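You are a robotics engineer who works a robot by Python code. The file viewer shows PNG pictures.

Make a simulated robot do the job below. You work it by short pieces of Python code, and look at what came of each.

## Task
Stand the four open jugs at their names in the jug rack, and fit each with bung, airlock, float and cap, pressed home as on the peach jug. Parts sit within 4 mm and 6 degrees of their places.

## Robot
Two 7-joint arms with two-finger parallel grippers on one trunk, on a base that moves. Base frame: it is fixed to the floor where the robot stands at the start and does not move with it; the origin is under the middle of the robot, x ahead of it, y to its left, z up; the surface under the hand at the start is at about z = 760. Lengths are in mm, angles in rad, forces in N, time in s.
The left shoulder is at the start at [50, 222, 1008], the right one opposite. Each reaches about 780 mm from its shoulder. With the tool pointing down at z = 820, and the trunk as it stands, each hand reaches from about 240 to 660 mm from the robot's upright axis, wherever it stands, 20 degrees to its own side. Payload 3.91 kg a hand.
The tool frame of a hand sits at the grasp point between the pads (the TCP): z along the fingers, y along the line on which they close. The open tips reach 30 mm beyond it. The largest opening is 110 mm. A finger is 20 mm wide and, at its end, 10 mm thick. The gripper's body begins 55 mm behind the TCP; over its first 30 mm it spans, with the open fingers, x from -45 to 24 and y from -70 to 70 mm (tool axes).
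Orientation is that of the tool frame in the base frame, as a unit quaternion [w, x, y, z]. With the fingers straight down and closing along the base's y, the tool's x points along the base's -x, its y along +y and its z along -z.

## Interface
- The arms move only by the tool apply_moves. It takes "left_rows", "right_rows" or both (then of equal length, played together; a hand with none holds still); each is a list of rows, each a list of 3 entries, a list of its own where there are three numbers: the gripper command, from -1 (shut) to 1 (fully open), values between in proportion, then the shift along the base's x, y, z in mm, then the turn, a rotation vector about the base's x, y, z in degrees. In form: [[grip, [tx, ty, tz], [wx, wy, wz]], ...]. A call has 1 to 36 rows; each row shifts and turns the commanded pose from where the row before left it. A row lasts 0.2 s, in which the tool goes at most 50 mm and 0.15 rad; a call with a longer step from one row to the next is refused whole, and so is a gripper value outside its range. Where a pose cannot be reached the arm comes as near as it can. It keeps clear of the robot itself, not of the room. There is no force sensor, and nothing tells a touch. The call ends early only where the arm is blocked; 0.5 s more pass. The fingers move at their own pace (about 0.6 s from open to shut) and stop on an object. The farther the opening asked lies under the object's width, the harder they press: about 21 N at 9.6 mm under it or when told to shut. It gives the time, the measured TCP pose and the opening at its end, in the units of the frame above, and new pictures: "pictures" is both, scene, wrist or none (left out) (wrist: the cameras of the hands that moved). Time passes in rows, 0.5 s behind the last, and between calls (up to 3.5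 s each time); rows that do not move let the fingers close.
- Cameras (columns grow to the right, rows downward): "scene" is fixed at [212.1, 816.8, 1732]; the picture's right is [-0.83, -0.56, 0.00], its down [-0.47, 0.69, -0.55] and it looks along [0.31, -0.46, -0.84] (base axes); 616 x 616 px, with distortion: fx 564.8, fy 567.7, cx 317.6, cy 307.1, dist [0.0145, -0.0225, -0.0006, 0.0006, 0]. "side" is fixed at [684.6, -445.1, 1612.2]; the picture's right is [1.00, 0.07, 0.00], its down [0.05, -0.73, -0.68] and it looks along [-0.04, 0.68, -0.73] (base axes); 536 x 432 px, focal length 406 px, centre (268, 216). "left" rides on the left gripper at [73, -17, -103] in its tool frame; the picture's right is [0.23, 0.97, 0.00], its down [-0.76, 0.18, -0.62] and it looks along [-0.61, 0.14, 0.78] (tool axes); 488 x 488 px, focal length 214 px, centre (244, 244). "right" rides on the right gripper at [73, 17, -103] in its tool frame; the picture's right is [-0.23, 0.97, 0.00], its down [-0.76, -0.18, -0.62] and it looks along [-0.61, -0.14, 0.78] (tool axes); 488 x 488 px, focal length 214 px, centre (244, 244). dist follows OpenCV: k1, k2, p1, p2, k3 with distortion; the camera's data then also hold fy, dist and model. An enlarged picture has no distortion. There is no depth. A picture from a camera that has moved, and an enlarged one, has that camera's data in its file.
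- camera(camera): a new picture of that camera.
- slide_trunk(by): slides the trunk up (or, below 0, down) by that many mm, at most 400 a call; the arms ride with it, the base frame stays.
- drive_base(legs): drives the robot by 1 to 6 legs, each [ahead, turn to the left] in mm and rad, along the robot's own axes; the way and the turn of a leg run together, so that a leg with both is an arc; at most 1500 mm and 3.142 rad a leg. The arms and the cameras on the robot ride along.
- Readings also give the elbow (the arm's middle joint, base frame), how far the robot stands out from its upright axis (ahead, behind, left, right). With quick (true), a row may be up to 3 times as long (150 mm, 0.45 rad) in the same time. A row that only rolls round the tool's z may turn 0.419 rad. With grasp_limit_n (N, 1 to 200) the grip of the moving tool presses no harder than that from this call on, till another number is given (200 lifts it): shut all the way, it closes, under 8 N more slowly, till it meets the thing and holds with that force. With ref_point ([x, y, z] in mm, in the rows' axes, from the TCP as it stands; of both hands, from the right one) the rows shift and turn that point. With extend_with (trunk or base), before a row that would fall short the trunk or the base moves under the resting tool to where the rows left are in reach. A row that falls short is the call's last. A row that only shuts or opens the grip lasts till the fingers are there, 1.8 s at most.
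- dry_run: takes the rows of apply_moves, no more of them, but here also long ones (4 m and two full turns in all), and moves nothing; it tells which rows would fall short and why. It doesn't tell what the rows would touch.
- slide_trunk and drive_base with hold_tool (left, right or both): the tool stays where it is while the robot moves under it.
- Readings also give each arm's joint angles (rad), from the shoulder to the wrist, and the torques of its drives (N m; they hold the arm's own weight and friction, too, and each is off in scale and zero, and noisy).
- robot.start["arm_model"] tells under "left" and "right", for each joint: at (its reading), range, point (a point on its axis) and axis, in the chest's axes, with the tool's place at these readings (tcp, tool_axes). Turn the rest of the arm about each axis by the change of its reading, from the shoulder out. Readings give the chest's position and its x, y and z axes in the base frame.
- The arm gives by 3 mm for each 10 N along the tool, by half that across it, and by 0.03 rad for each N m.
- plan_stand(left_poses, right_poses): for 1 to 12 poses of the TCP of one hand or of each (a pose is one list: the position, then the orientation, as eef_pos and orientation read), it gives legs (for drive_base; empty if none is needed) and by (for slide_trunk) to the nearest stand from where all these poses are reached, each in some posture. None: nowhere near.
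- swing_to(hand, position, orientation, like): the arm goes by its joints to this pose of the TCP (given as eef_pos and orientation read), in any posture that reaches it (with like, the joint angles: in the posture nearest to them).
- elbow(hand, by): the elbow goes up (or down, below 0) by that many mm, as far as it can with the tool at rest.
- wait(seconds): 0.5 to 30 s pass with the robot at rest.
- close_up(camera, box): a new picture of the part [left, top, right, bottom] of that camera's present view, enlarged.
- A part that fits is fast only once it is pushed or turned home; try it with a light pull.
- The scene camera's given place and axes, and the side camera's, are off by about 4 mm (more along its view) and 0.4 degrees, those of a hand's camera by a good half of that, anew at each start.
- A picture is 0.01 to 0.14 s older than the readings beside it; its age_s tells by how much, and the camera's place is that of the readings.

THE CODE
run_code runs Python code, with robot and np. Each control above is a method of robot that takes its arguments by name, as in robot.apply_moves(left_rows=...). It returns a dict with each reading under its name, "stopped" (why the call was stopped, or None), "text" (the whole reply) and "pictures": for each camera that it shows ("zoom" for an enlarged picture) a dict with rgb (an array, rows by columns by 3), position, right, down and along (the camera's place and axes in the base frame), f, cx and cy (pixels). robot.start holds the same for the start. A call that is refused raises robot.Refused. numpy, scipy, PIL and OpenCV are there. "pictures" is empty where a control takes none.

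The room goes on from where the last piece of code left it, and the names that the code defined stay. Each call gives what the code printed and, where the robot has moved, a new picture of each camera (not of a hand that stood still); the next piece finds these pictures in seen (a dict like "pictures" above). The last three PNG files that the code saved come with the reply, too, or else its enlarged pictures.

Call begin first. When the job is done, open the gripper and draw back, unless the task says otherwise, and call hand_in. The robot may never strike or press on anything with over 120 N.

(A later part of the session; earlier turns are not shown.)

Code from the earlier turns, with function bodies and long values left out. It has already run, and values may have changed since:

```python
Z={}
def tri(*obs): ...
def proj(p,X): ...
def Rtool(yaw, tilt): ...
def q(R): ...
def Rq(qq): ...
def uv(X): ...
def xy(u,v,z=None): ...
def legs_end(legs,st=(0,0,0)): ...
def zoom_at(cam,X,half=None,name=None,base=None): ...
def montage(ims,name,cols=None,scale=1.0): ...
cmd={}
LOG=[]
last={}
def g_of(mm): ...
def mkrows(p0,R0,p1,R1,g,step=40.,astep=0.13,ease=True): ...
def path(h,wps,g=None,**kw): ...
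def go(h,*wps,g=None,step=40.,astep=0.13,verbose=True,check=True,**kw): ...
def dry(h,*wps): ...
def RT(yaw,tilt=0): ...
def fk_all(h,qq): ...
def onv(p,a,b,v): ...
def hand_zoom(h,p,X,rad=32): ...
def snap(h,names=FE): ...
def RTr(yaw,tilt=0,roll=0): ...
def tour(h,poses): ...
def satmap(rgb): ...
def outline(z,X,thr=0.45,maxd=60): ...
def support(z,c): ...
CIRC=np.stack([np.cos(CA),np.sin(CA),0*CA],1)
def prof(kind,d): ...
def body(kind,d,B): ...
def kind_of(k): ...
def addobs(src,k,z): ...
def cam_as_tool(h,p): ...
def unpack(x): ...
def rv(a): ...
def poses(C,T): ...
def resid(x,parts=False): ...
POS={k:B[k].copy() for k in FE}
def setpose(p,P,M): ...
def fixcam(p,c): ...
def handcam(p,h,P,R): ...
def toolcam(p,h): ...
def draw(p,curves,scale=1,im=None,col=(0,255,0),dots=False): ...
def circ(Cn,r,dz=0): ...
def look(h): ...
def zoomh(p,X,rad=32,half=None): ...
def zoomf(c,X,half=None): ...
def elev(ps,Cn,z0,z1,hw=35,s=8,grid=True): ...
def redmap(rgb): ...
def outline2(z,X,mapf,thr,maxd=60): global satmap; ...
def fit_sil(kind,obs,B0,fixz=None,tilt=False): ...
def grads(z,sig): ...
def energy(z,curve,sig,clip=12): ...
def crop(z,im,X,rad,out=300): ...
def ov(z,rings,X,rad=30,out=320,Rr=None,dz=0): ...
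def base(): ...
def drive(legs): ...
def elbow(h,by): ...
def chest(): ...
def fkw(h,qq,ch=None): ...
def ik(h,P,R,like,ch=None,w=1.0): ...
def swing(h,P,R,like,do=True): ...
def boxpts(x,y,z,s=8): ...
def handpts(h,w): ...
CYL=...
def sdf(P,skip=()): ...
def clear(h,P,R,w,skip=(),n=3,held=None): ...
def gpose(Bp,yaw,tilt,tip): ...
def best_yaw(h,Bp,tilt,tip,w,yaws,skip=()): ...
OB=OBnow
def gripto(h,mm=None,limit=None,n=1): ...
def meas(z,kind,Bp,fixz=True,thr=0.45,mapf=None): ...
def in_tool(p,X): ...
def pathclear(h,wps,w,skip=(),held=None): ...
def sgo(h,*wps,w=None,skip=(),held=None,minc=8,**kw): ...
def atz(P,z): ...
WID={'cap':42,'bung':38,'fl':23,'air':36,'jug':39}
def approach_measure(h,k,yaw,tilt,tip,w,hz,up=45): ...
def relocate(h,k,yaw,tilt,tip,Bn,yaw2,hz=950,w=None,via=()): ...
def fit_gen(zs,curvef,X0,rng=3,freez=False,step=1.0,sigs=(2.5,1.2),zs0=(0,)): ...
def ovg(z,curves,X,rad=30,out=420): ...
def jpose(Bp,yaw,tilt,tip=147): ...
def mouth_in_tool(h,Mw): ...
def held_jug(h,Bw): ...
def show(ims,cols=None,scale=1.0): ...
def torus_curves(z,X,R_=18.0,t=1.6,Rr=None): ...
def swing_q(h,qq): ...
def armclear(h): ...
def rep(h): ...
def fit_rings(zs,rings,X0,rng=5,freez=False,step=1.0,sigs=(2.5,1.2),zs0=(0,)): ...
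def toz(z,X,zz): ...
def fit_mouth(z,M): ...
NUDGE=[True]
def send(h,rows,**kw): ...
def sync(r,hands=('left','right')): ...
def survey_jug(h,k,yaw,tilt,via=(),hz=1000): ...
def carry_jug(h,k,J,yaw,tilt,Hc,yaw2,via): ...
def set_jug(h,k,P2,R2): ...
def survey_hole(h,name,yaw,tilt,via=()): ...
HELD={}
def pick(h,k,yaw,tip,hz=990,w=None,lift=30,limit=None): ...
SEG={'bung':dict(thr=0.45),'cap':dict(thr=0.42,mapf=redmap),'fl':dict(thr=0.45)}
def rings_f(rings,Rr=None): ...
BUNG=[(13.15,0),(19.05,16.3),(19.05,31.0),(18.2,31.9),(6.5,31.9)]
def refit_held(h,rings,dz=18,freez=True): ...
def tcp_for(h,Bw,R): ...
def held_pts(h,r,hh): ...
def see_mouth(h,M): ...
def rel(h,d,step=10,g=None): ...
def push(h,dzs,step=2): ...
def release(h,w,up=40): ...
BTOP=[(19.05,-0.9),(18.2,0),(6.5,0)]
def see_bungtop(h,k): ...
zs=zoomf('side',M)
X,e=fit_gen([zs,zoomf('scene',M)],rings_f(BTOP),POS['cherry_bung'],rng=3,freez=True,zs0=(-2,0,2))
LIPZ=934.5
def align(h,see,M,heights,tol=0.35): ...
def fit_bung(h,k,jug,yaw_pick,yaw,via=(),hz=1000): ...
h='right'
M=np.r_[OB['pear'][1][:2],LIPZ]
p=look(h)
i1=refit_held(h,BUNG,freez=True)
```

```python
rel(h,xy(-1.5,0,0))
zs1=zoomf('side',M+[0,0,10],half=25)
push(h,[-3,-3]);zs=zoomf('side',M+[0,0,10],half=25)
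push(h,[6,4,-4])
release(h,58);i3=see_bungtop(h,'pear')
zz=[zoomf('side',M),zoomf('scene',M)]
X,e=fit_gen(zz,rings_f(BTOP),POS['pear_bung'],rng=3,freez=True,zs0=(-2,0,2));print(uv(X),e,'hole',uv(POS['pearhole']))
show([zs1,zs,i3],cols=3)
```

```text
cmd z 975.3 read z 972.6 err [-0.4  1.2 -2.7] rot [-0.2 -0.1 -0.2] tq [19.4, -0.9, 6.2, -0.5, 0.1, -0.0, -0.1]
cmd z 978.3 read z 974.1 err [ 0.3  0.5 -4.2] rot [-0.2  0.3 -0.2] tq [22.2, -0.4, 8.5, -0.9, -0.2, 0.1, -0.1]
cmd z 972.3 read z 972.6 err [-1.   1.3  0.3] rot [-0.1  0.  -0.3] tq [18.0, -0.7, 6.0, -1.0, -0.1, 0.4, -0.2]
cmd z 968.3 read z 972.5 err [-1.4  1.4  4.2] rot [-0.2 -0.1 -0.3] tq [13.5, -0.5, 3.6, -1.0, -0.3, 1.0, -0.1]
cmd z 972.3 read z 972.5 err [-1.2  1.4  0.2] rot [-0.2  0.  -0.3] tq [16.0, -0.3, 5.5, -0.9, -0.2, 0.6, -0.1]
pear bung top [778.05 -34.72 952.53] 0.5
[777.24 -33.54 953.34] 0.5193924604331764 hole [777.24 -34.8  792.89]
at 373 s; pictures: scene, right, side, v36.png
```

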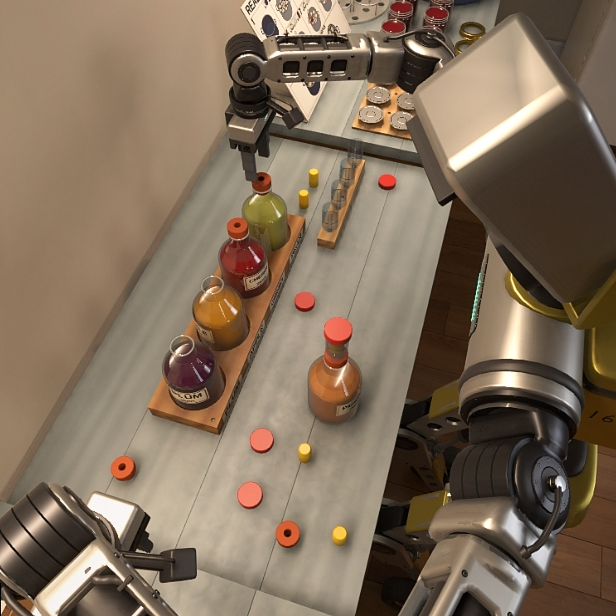

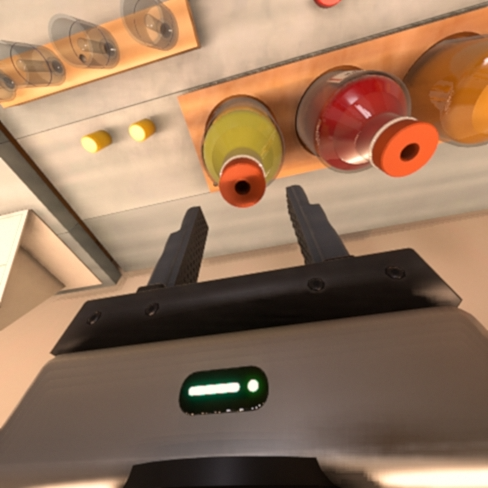

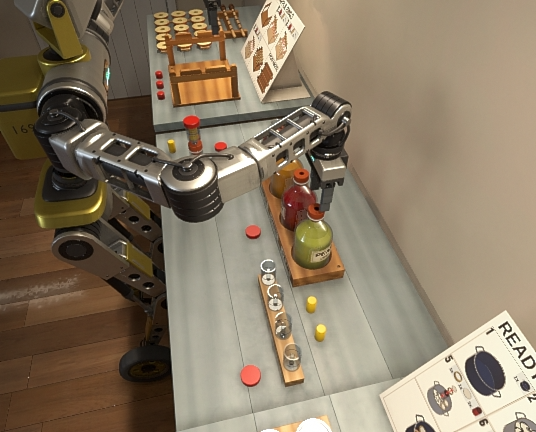

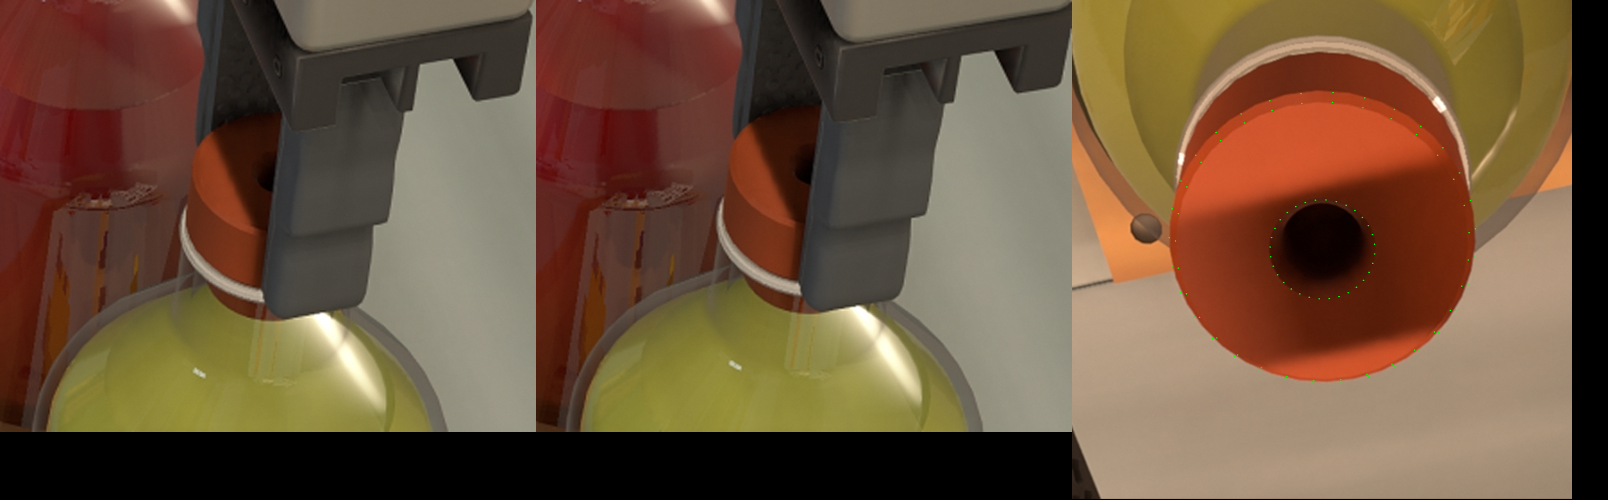

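```python
def pick(h,k,yaw,tip,hz=990,w=None,lift=30,limit=None):
    kind=OB[k][0];w=w or WID[kind]+20
    off,dz,z=approach_measure(h,k,yaw,0,tip,w,hz,up=40);rep(h)
    P,R=gpose(OB[k][1],yaw,0,tip);P=P-off*0.7+[0,0,np.clip(dz,-1,1)*0.5]
    sgo(h,(P,R),step=12,w=w,skip=[k],verbose=False,minc=5)
    p=look(h);z0=zoomh(p,OB[k][1]+[0,0,tip],rad=36);Tp=in_tool(p,OB[k][1]);T0=Tp.copy()
    try:
        x,e=meas(z0,kind,OB[k][1],False,**SEG[kind]);Tm=in_tool(p,x);print('before grip, in tool',Tm,round(e,2),'prior',Tp)
        if e<2 and np.abs(Tm-Tp).max()<2.5:
            zz=(Tm[2]+Tp[2])/2;T0=in_tool(p,toz(z0,x+[0,0,tip],p['tcp'][2]-zz+tip)-[0,0,tip])
    except Exception as ex: print('no outline',ex)
    NUDGE[0]=False;o=gripto(h,limit=limit);NUDGE[0]=True;print('opening',o);assert abs(o-WID[kind])<3.5
    go(h,(cmd[h][0]+[0,0,lift],R),step=12,verbose=False)
    T0[1]=0;HELD[h]=dict(k=k,kind=kind,T=T0,tilt=np.zeros(2));del OB[k]
    return z0
def press(h,travel,give=8,dz=2.5):
    """go down until the arm gives by 'give' mm, 'travel' at most"""
    done=0;log=[]
    while done<travel-1e-6:
        d=min(dz,travel-done);e=rel(h,[0,0,-d],2);done+=d;log.append((last[h+'_eef_pos'][2],round(e[2],1)))
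        if e[2]>give-1: break
    print('press (z, give):',log,'side err',uv(e)[:2].round(1));return e[2]
def fit_bung(h,k,jug,yaw_pick,yaw,via=(),hz=1000):
    z0=pick(h,k,yaw_pick,19.5,hz=hz)
    i1=refit_held(h,BUNG,freez=False);assert abs(HELD[h]['T'][2]-49.5)<2.5 and abs(HELD[h]['T'][0])<2.5
    R=RT(yaw,0);M=np.r_[OB[jug][1][:2],LIPZ];Pt=tcp_for(h,M+[0,0,35],R)
    sgo(h,(atz(cmd[h][0],Pt[2]),cmd[h][1]),*[(xy(u,v,Pt[2]),R) for u,v in via],(Pt,R),held=held_pts(h,19,32))
    dlt,X,ims=align(h,see_mouth,M,[7],tol=0.7)
    assert np.hypot(*dlt[:2])<1.5
    rel(h,[0,0,dlt[2]],4);e=press(h,26,give=8)
    zb=last[h+'_eef_pos'][2]-HELD[h]['T'][2];print('bung base z',zb)
    push(h,[-e]);assert 3<e<12 and abs(zb-921.3)<2.5
    zs1=zoomf('side',M+[0,0,10],half=25);push(h,[-3,-3]);zs=zoomf('side',M+[0,0,10],half=25)
    push(h,[6,4,-4])
    release(h,58);i3=see_bungtop(h,jug)
    show([i1,ims[-1],i3,zs1,zs],cols=3,scale=0.8)
sgo('right',(atz(cmd['right'][0],1050),cmd['right'][1]),(xy(600,-200,1060),RT(0,0)))
sgo('left',(xy(600,540,1080),RT(0,0)))
fit_bung('left','bung2','apple',0,-20,via=[(700,380)],hz=1020)
```

```text
clear [('pear', 41), ('cherry', 75), ('wall', 164)]
right cmd [ 599.7 -200.2 1060.3] err [-1.6 -1.1  1.5] open 58.0 elbow [ 324. -241. 1172.] arm ('posterR', 255) q [1.71, 1.56, -1.42, 1.78, 1.63, -1.85, 0.22]
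clear [('posterL', 103), ('peach', 192), ('plum', 238)]
left cmd [ 600.8  539.1 1079. ] err [ 1.5 -1.9 -1.9] open 66.3 elbow [ 426.  764. 1230.] arm ('posterL', 214) q [2.16, 1.15, -1.84, 2.13, 1.92, -1.68, 0.97]
clear [('tabL', 54), ('fl1', 63), ('cap1', 68)]
bung2 free [542.9  534.51 756.69] 0.31 fixed z [542.98 534.53 756.5 ] 0.34 map [543.61 535.44 756.5 ] tcp-cmd [ 0.02  0.18 -0.12]
left cmd [543.2 535.6 846. ] err [-1.2  0.4  0.1] open 58.3 elbow [ 429.  771. 1152.] arm ('peach', 168) q [1.61, 1.21, -2.15, 2.33, 1.19, -1.18, 1.2]
clear [('tabL', 45), ('cap1', 50), ('fl1', 57)]
before grip, in tool [ 0.44  0.26 49.4 ] 0.5 prior [ 0.01 -0.29 49.83]
opening 36.8
held [ 0.32  0.   49.62] -> [-0.15  0.53 49.62] 0.39
clear [('apple', 32), ('plum', 36), ('fl1', 53)]
left cmd [ 777.6  214.  1018.8] err [ 0.3 -1.6 -1.5] open 36.8 elbow [ 595.  434. 1206.] arm ('peach', 159) q [1.75, -0.16, -1.72, 0.79, 1.83, -1.57, 0.59]
mouth [777.53 215.48 934.5 ] 0.41 mouth - part [ -0.41   1.77 -34.33]
mouth [777.52 215.23 934.5 ] 0.36 mouth - part [-0.52  0.   -7.61]
press (z, give): [(982.6, np.float64(1.2)), (981.0, np.float64(2.1)), (979.0, np.float64(2.6)), (975.1, np.float64(1.2)), (972.2, np.float64(0.8)), (970.7, np.float64(1.8)), (969.8, np.float64(3.4)), (969.8, np.float64(5.9)), (970.0, np.float64(8.6))] side err [ 0.5 -1. ]
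bung base z 920.3834965625983
cmd z 970.0 read z 970.1 err [ 0.1 -0.7  0.1] rot [-0.1 -0.4  0.1] tq [15.6, 1.2, 6.0, -1.4, 0.3, -0.8, 0.1]
cmd z 973.0 read z 969.7 err [-0.8 -0.8 -3.3] rot [ 0.  -0.  -0.1] tq [19.2, 1.7, 7.8, -2.5, 0.1, -0.1, 0.0]
cmd z 976.0 read z 972.9 err [ 1.3 -2.1 -3.1] rot [ 0.  -0.   0.1] tq [20.3, 0.7, 8.1, -2.5, 0.0, -0.2, 0.1]
cmd z 970.0 read z 970.5 err [ 0.9 -1.1  0.5] rot [0.  0.1 0.1] tq [16.7, 0.2, 6.7, -2.1, 0.1, -0.2, 0.0]
cmd z 966.0 read z 971.1 err [ 1.5 -0.4  5.1] rot [-0.2 -0.2 -0.1] tq [12.9, -0.0, 4.3, -0.7, 0.3, -0.5, 0.1]
cmd z 970.0 read z 971.2 err [ 1.3 -0.3  1.2] rot [ 0.  -0.4 -0.1] tq [15.9, 0.9, 6.0, -0.8, 0.3, -0.6, 0.1]
apple bung top [778.82 214.98 953.58] 0.62
at 401 s; pictures: scene, right, left, side, v37.png
```

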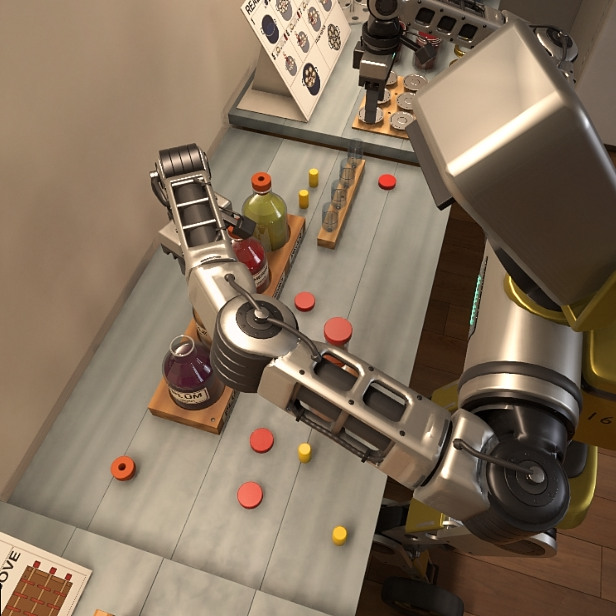

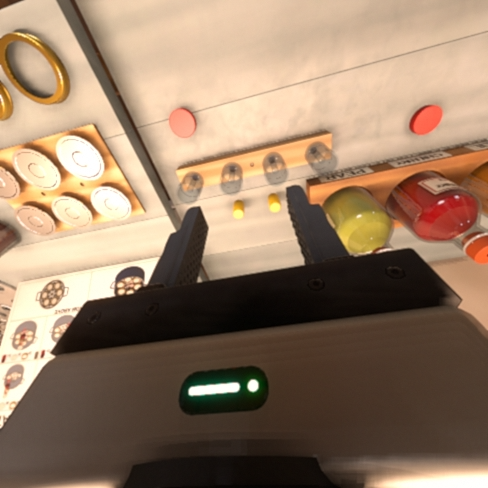

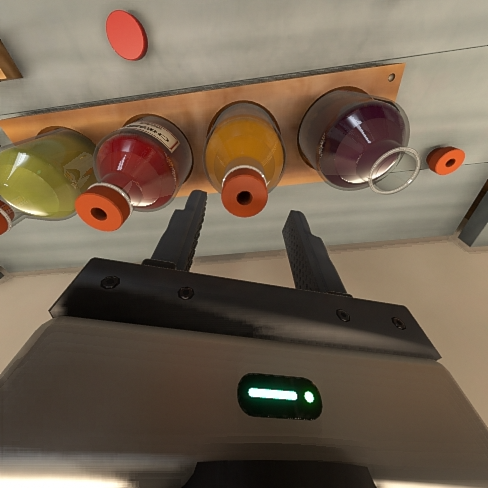

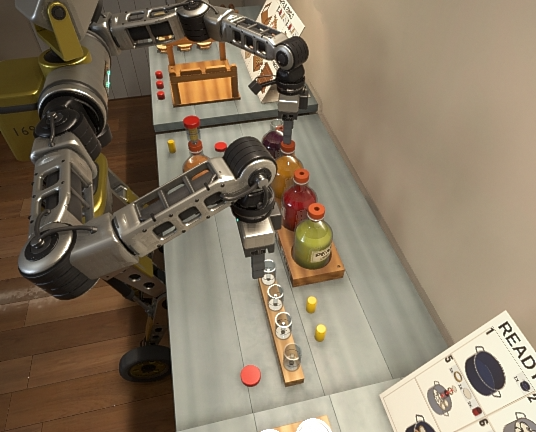

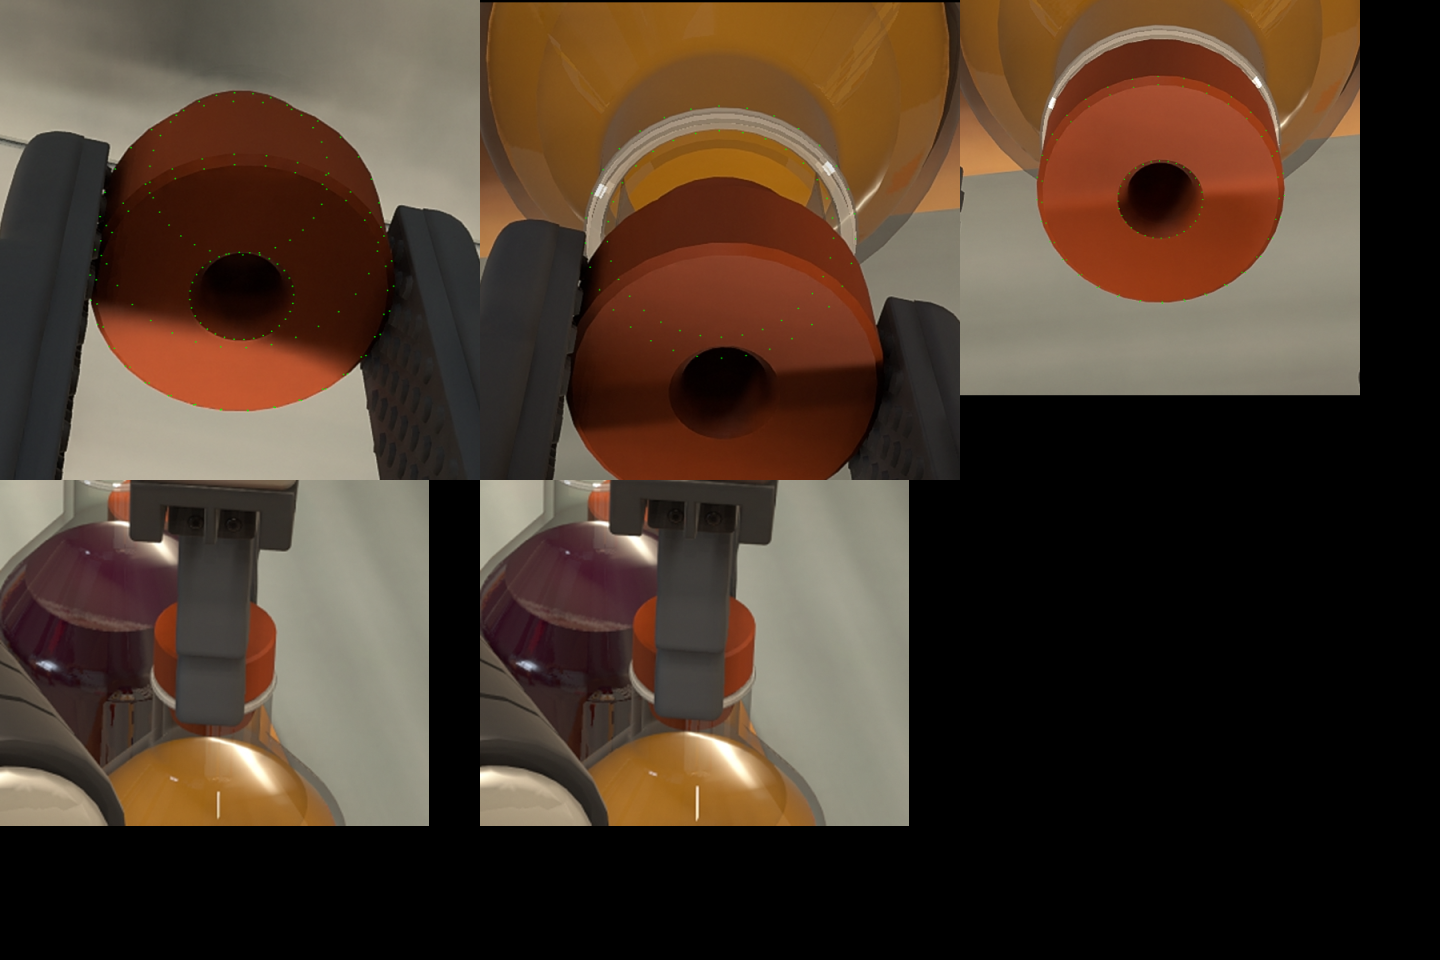

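```python
sgo('left',(atz(cmd['left'][0],1020),cmd['left'][1]),(xy(790,460,1020),RT(0,0)))
fit_bung('left','bung1','plum',0,-10,hz=980)
```

```text
clear [('apple', 35), ('plum', 52), ('cherry', 78)]
left cmd [ 790.1  460.1 1019.8] err [ 0.5  0.4 -0.8] open 57.8 elbow [ 564.  639. 1220.] arm ('posterL', 133) q [1.81, 0.55, -1.8, 1.32, 1.8, -1.52, 0.74]
clear [('plum', 65), ('tabL', 70), ('rack', 72)]
bung1 free [840.9  514.04 756.84] 0.22 fixed z [841.04 514.07 756.5 ] 0.33 map [841.51 517.02 756.5 ] tcp-cmd [0.25 0.05 1.14]
left cmd [841.6 517.  846.3] err [0.6 0.1 1.4] open 57.8 elbow [ 581.  608. 1127.] arm ('posterL', 60) q [1.47, 0.44, -1.88, 0.85, 1.74, -1.25, 0.41]
clear [('plum', 58), ('rack', 58), ('tabL', 65)]
before grip, in tool [-0.01  1.2  49.36] 0.72 prior [-0.04  1.08 48.9 ]
opening 37.1
held [ 0.13  0.   49.12] -> [-0.15  0.45 49.12] 0.33
clear [('plum', 32), ('rack', 80), ('posterL', 82)]
left cmd [ 778.4  340.6 1018.8] err [-0.9  0.8  1. ] open 37.1 elbow [ 593.  562. 1218.] arm ('wall', 175) q [1.81, 0.27, -1.78, 1.23, 1.83, -1.51, 0.76]
mouth [778.7  340.18 934.5 ] 0.47 mouth - part [  0.8   -1.8  -36.08]
mouth [778.71 340.58 934.5 ] 0.47 mouth - part [-0.28  2.07 -5.94]
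mouth [778.48 340.33 934.5 ] 0.46 mouth - part [-0.64 -0.45 -6.45]
mouth [778.81 341.2  934.5 ] 0.46 mouth - part [ 0.94 -0.08 -7.27]
press (z, give): [(981.1, np.float64(1.1)), (978.9, np.float64(1.4)), (976.2, np.float64(1.2)), (974.2, np.float64(1.7)), (970.7, np.float64(0.7)), (969.8, np.float64(2.3)), (969.8, np.float64(4.8)), (969.8, np.float64(7.3))] side err [ 0.8 -0.6]
bung base z 920.6764661391021
cmd z 969.8 read z 969.9 err [ 0.7 -0.7  0.1] rot [-0.1 -0.2 -0.1] tq [15.6, 0.1, 7.0, -0.8, 0.3, -0.5, 0.1]
cmd z 972.8 read z 969.8 err [ 0.9 -0.6 -3. ] rot [-0.1 -0.1 -0.1] tq [18.9, 0.3, 9.6, -2.6, 0.1, -0.5, 0.0]
cmd z 975.8 read z 974.3 err [ 0.  -1.1 -1.5] rot [-0.  -0.  -0.1] tq [20.3, 1.4, 9.8, -2.4, -0.1, -0.3, 0.1]
cmd z 969.8 read z 969.7 err [ 0.2  0.  -0.1] rot [-0.1 -0.  -0.1] tq [17.1, -0.1, 8.5, -2.7, -0.2, 0.1, 0.1]
cmd z 965.8 read z 969.6 err [-0.2  0.2  3.8] rot [-0.1 -0.1 -0.1] tq [13.6, 0.2, 6.5, -1.4, -0.3, 0.4, 0.1]
cmd z 969.8 read z 969.6 err [-0.2  0.2 -0.2] rot [-0.1 -0.1 -0.1] tq [16.5, 0.8, 7.6, -1.9, -0.1, -0.1, 0.1]
plum bung top [778.61 340.44 953.13] 0.6
at 427 s; pictures: scene, left, side, v38.png
```

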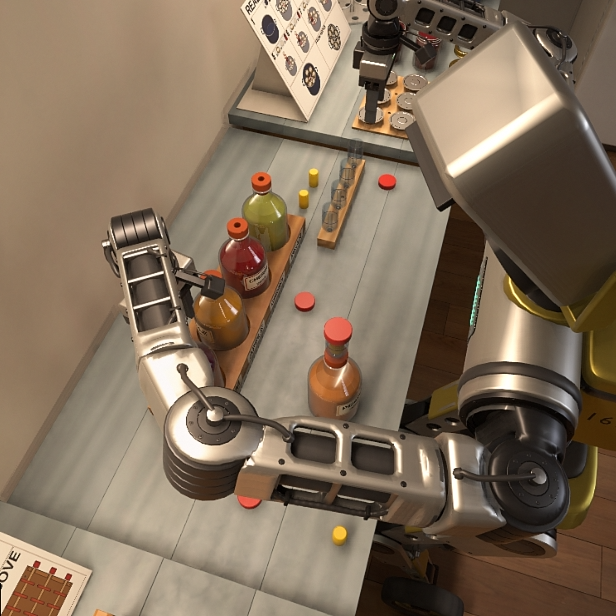

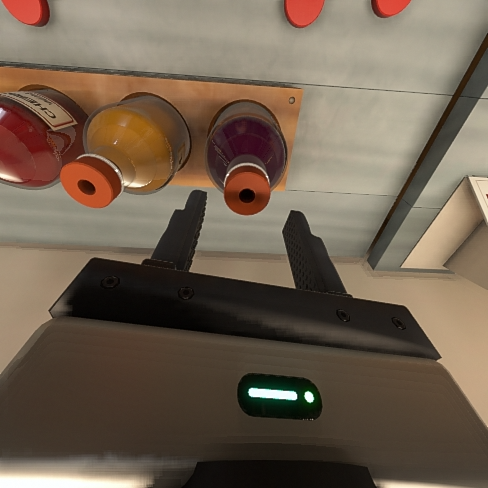

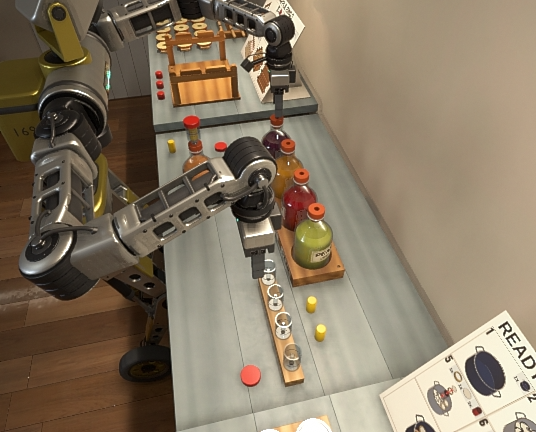

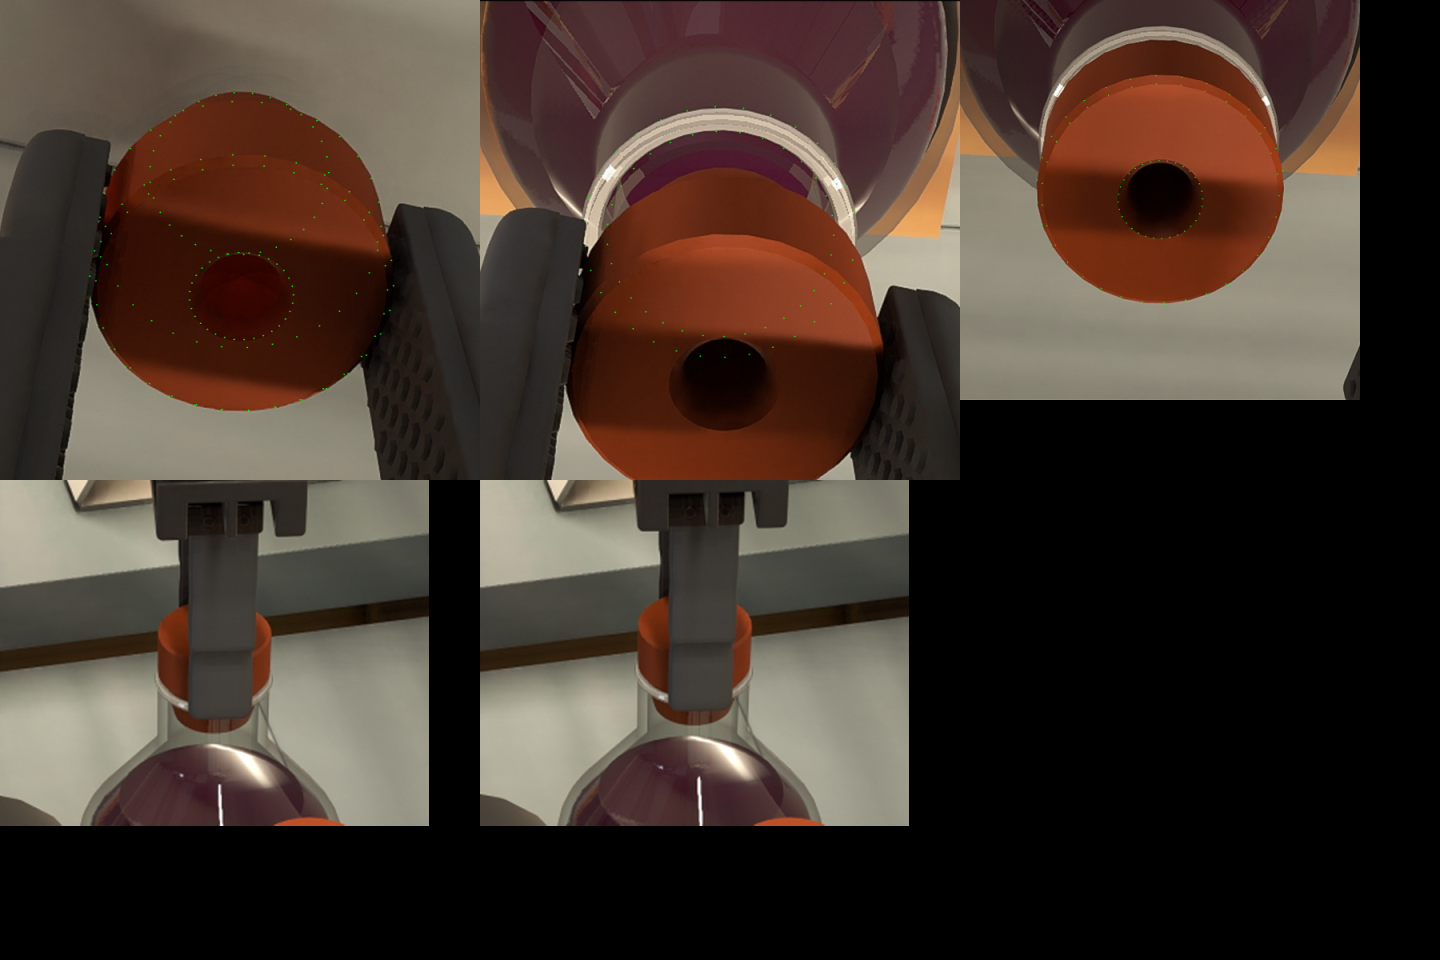

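```python
sgo('left',(atz(cmd['left'][0],1060),cmd['left'][1]),(xy(620,560,1090),RT(0,0)))
AIR=[(18,0),(15.3,0),(18.15,-29.6),(18.15,-30.6)]
RIMZ=852.8
def air_survey(h,k,yaw,w=52):
    R=RT(yaw,0);Bp=OB[k][1];P=np.r_[Bp[:2],RIMZ-8]
    p0,R0=cmd[h];hz=min(max(p0[2],960),1000)
    sgo(h,(atz(p0,max(hz,p0[2])),R0),(atz(P,max(hz,p0[2])),R),(P+[0,0,48],R),g=g_of(w),w=w,skip=[k])
    p=look(h);M=np.r_[Bp[:2],RIMZ];z=zoomh(p,M-[0,0,30],rad=45)
    X,e=fit_gen([z],rings_f(AIR),M,rng=3,step=0.75);off=p['tcp']-cmd[h][0];print(k,uv(X),round(e,2),'map',uv(M),'off',uv(off))
    return X-off*0.7*np.array([1,1,0]),ov(z,AIR+[(9,-70),(18,-56)],X,rad=42,out=700,dz=-30)
h='right';X,i1=air_survey(h,'air1',0)
show([i1])
```

```text
clear [('plum', 39), ('apple', 76), ('posterL', 120)]
left cmd [ 619.7  559.8 1090. ] err [-1.3 -1.   0.1] open 58.1 elbow [ 425.  765. 1224.] arm ('posterL', 205) q [2.09, 1.16, -1.74, 2.04, 1.9, -1.76, 0.89]
clear [('air2', 19), ('pear', 44), ('holder', 80)]
right cmd [651.7 -92.  892.6] err [ 0.5  0.7 -1. ] open 52.0 elbow [ 400. -224. 1137.] arm ('pear', 112) q [1.34, 1.29, -1.56, 1.84, 1.45, -1.39, 0.56]
air1 [652.36 -92.81 852.8 ] 0.45 map [651.59 -92.1  852.8 ] off [ 0.37  0.29 -0.59]
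at 433 s; pictures: scene, right, left, side, v39.png
```

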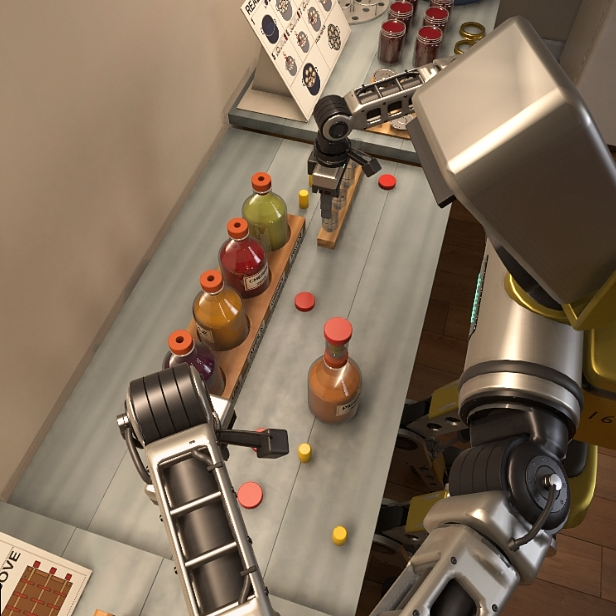

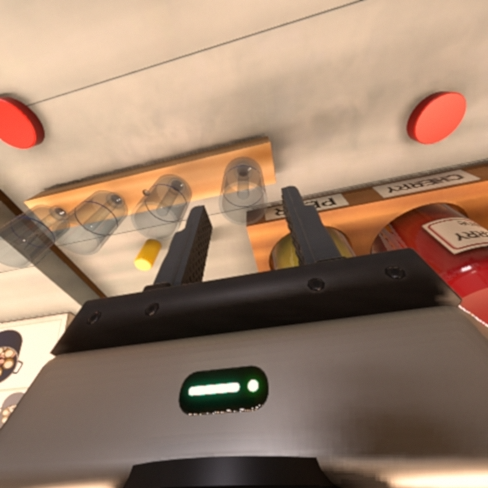

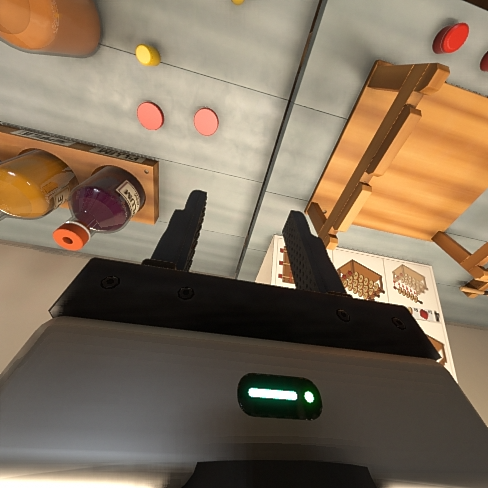

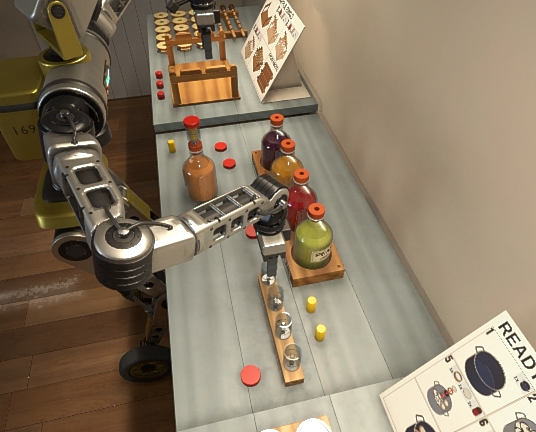

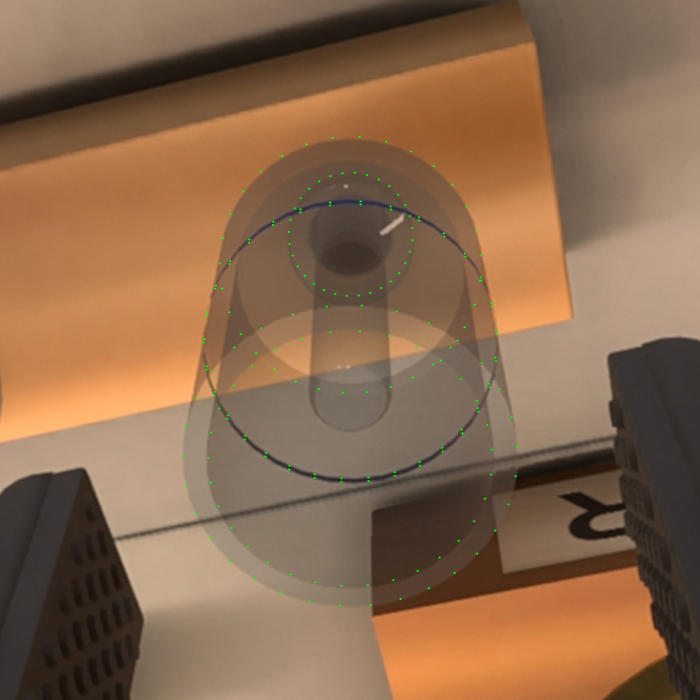

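```python
def air_pick(h,k,X,yaw,w=52):
    R=RT(yaw,0);P=np.r_[X[:2],RIMZ-5]
    sgo(h,(P+[0,0,10],R),(P,R),step=12,w=w,skip=[k],minc=4,verbose=False)
    for i in range(2):
        p=look(h);M=np.r_[X[:2],RIMZ];z=zoomh(p,M-[0,0,30],rad=45)
        Xm,e=fit_gen([z],rings_f(AIR),M,rng=2,step=0.5);T=in_tool(p,Xm);print('rim in tool',T,round(e,2))
        if abs(T[1])<0.7 and abs(T[0])<1.5: break
        if i==0: rel(h,(Xm-p['tcp'])*[0.8,0.8,0])
    NUDGE[0]=False;o=gripto(h);NUDGE[0]=True;print('opening',o);assert abs(o-36)<3.5
    es=[rel(h,[0,0,d],5).round(1).tolist() for d in (8,10,12,30)];print(es)
    T[1]=0;HELD[h]=dict(k=k,kind='air',T=T);del OB[k]
    p=look(h);Xw=p['tcp']+p['R'].apply(T);z=zoomh(p,Xw-[0,0,35],rad=45)
    Xm,e=fit_gen([z],rings_f(AIR+[(18,-56)]),Xw,rng=1.5,step=0.5);HELD[h]['T']=in_tool(p,Xm);print('held rim',HELD[h]['T'],round(e,2))
    return z,Xm
z,Xm=air_pick(h,'air1',X,0)
zs=zoomf('side',Xm-[0,0,55],half=30);zc=zoomf('scene',Xm-[0,0,55],half=36)
show([ov(z,AIR+[(9,-70),(18,-56)],Xm,rad=42,out=700,dz=-35),elev([zs],Xm,Xm[2]-115,Xm[2]+5,s=6),elev([zc],Xm,Xm[2]-115,Xm[2]+5,s=6)]);print(Xm[2])
```

```text
clear [('air2', 6), ('holder', 35), ('pear', 36)]
rim in tool [ 0.34 -0.15 -4.23] 0.45
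opening 35.3
[[-0.2, 0.1, 0.7], [1.8, -0.4, 1.3], [1.4, -0.3, 0.8], [-0.9, -0.5, -0.2]]
held rim [ 0.71  0.07 -4.23] 0.48
911.7401105609866
at 439 s; pictures: scene, right, side, v40.png
```

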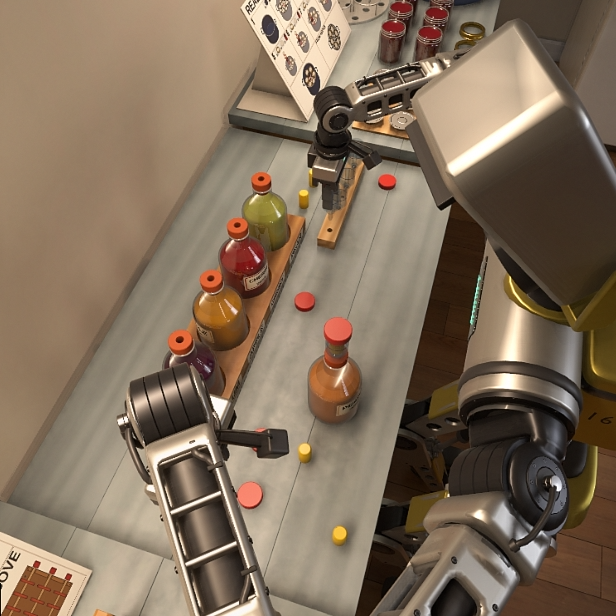

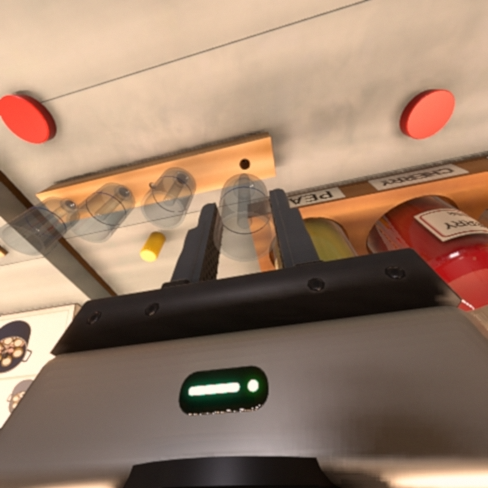

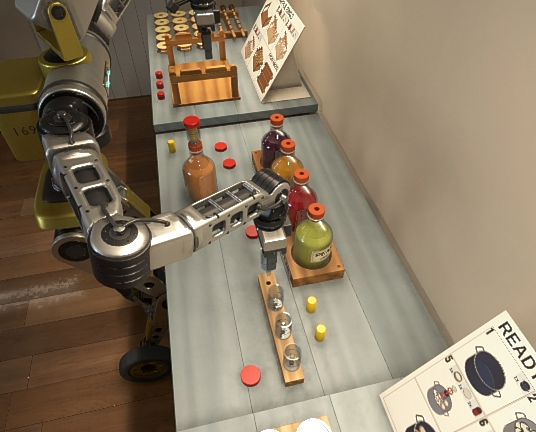

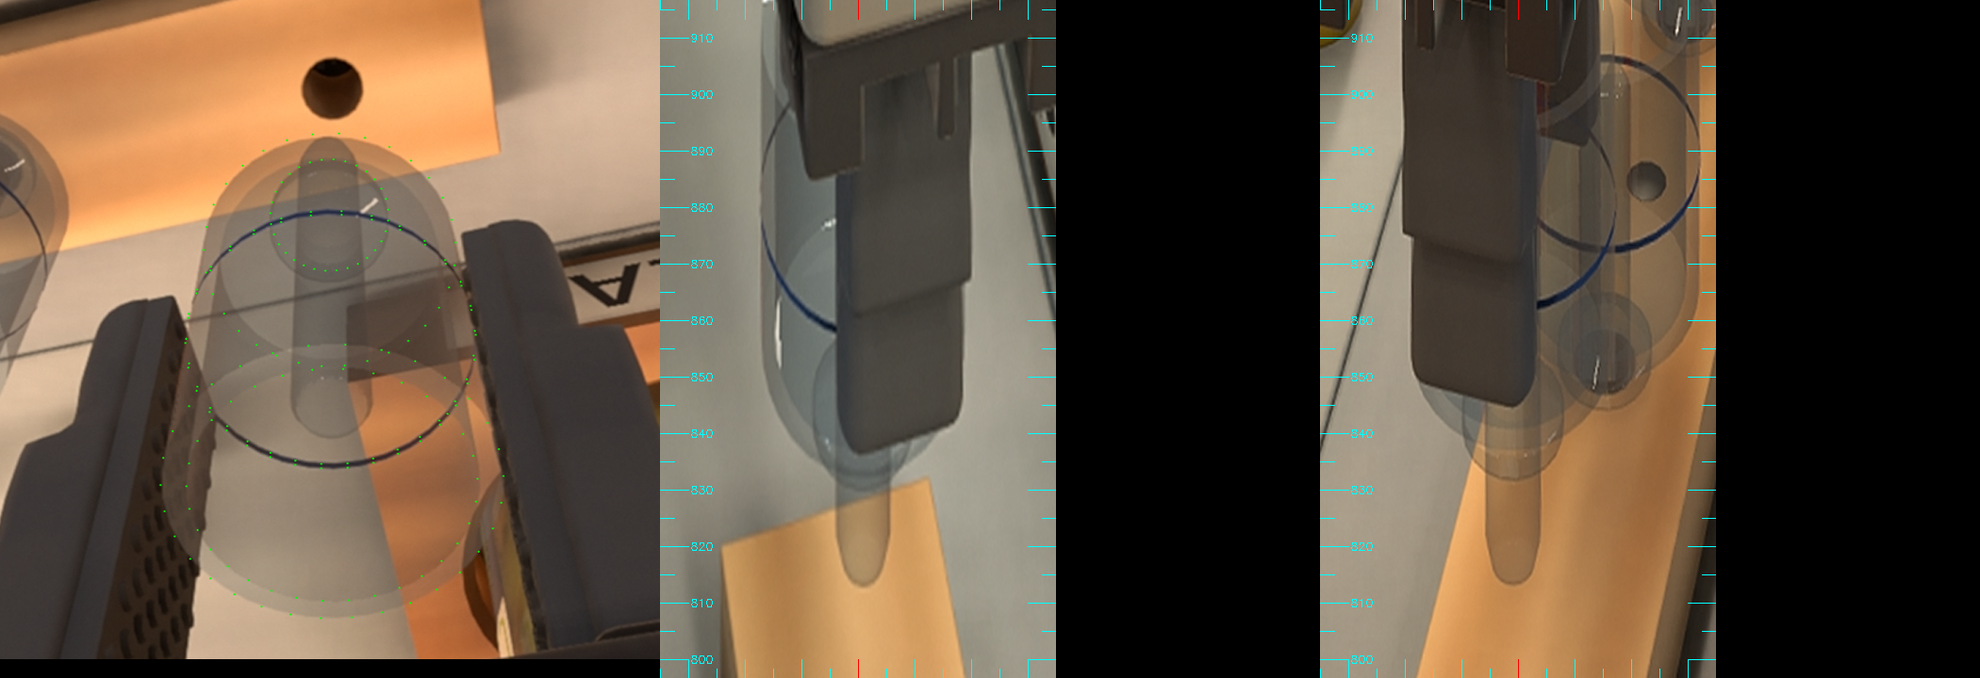

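```python
BZ=953.3;STEM=94.
def see_bung(h,M):
    p=look(h);z=zoomh(p,M+[0,0,8],rad=34);X,e=fit_gen([z],rings_f(BTOP),M,rng=3,step=0.75)
    Bw=p['tcp']+p['R'].apply(HELD[h]['T']+[0,0,STEM]);dlt=X-Bw;print('bung',uv(X),round(e,2),'bung - tip',uv(dlt))
    im=draw(z,rings_f(BTOP)(z,X),scale=2,dots=True);im=draw(z,[circ(Bw,3.3),circ(Bw,5,6),circ(Bw,9,24)],scale=2,im=im,col=(0,200,255),dots=True)
    return dlt,X,crop(z,im,X+[0,0,8],30,640)
def air_carry(h,jug,yaw,via):
    R=RT(yaw,0);M=np.r_[POS[jug+'_bung'][:2],BZ];Pt=tcp_for(h,M+[0,0,STEM+22],R)
    hp=np.concatenate([CIRC[::8]*r_+HELD[h]['T']+[0,0,a] for r_,a in [(18,0),(18,30),(18,56),(9,70),(5,82),(5,94)]])
    sgo(h,(atz(cmd[h][0],Pt[2]),cmd[h][1]),*[(xy(u,v,Pt[2]),R) for u,v in via],(Pt,R),held=hp)
    dlt,X,ims=align(h,see_bung,M,[5],tol=0.7)
    show([ims[-1],zoomf('scene',M+[0,0,12],half=22),zoomf('side',M+[0,0,12],half=20)])
    return dlt,M
dlt,M=air_carry(h,'plum',20,[(700,150),(720,300)])
```

```text
clear [('plum', 20), ('air2', 38), ('holder', 49)]
right cmd [ 779.6  340.5 1064.9] err [ 1.5 -0.5 -1.1] open 34.7 elbow [ 588.  129. 1205.] arm ('peach', 168) q [1.73, -0.18, -1.47, 0.72, 1.62, -1.74, 0.55]
bung [779.47 341.05 953.3 ] 0.66 bung - tip [ -0.38   1.85 -20.88]
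bung [779.12 341.04 953.3 ] 0.57 bung - tip [ 0.16 -0.75 -6.36]
bung [779.11 340.82 953.3 ] 0.52 bung - tip [ 0.12 -0.89 -6.5 ]
bung [779.75 340.12 953.3 ] 0.53 bung - tip [ 0.55  0.43 -6.37]
at 446 s; pictures: scene, right, side, v41.png
```

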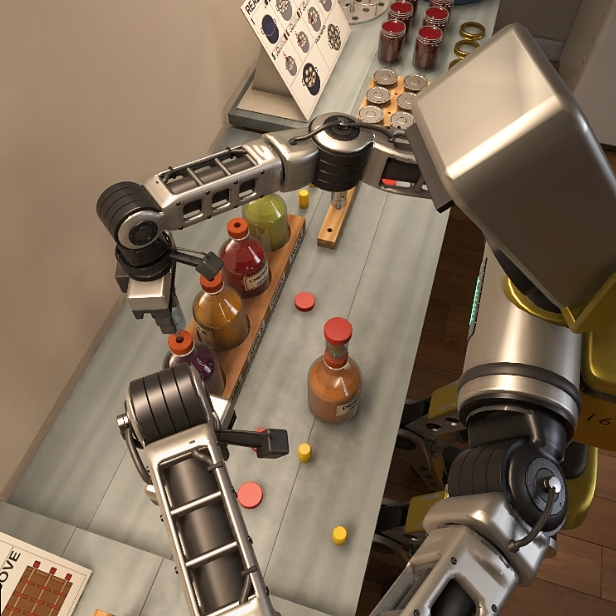

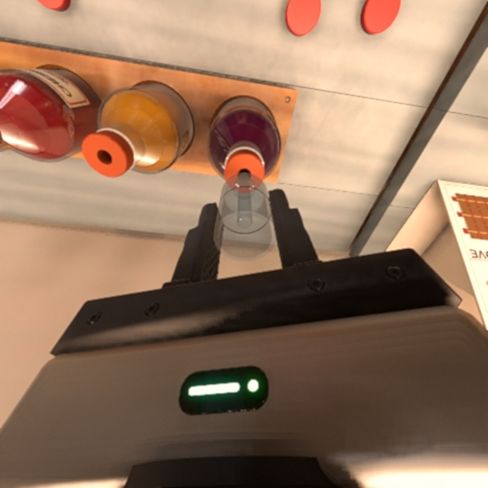

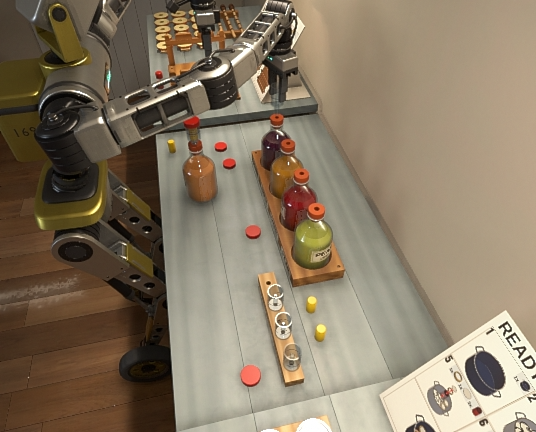

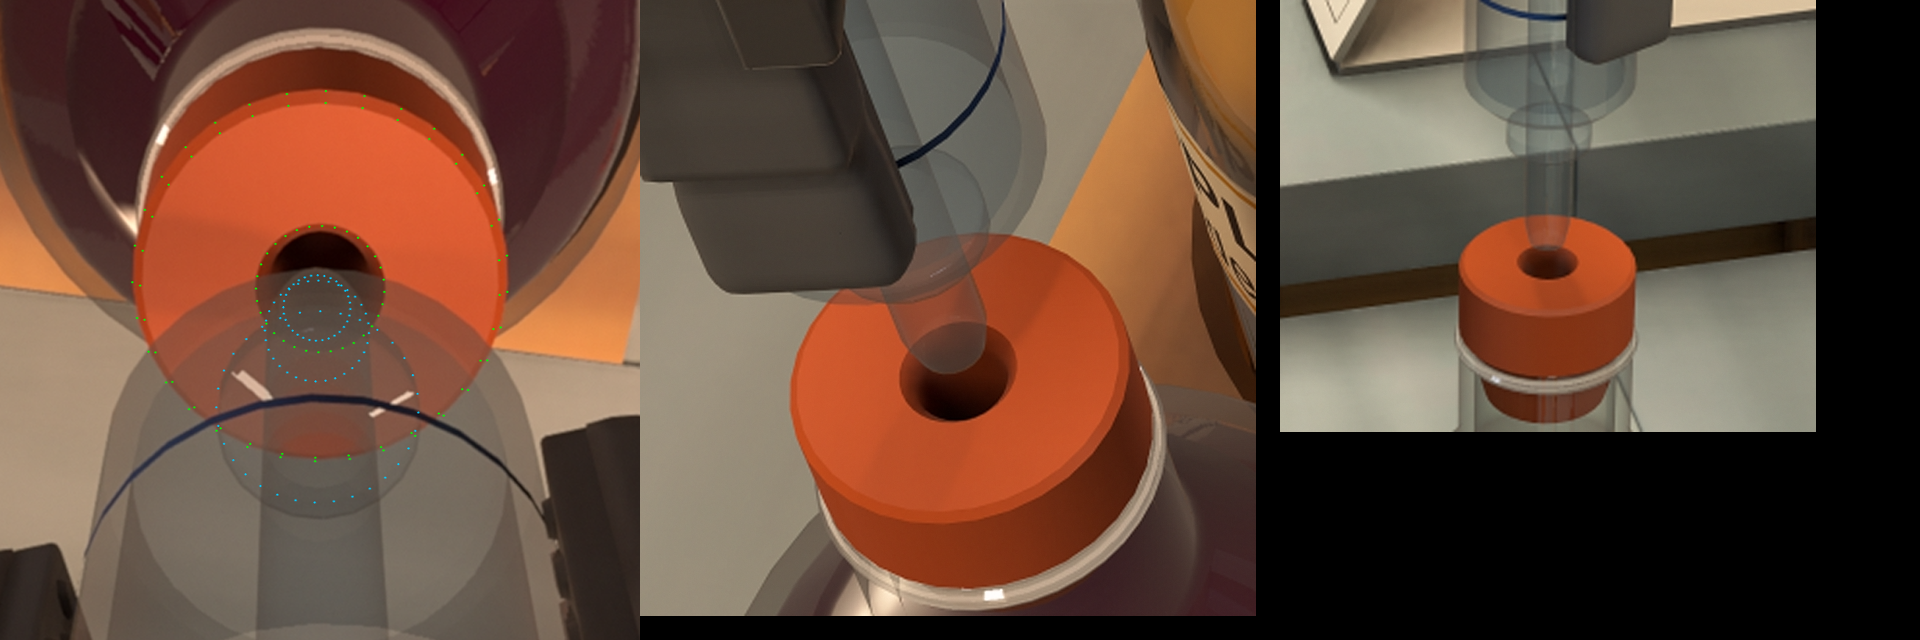

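```python
def press(h,travel,give=8,dz=2.5):
    done=0;log=[]
    while done<travel-1e-6:
        d=min(dz,travel-done);e=rel(h,[0,0,-d],2);done+=d;log.append((last[h+'_eef_pos'][2],round(float(e[2]),1)))
        if e[2]>give-1: break
    print('press (z, give):',log,'side err',uv(e)[:2].round(1));return e[2]
e=press(h,40,give=8)
print('collar z',last[h+'_eef_pos'][2]-HELD[h]['T'][2]-70)
show([zoomf('scene',M+[0,0,12],half=22),zoomf('side',M+[0,0,12],half=20)])
```

```text
press (z, give): [(1046.9, 0.4), (1044.5, 0.5), (1042.5, 1.0), (1040.3, 1.3), (1037.7, 1.2), (1035.5, 1.5), (1033.9, 2.4), (1031.4, 2.4), (1029.0, 2.5), (1025.8, 1.8), (1024.7, 3.2), (1020.4, 1.4), (1018.7, 2.2), (1018.8, 4.8), (1018.8, 7.3)] side err [0.4 0.2]
collar z 953.0267506941786
at 456 s; pictures: scene, right, side, v42.png
```

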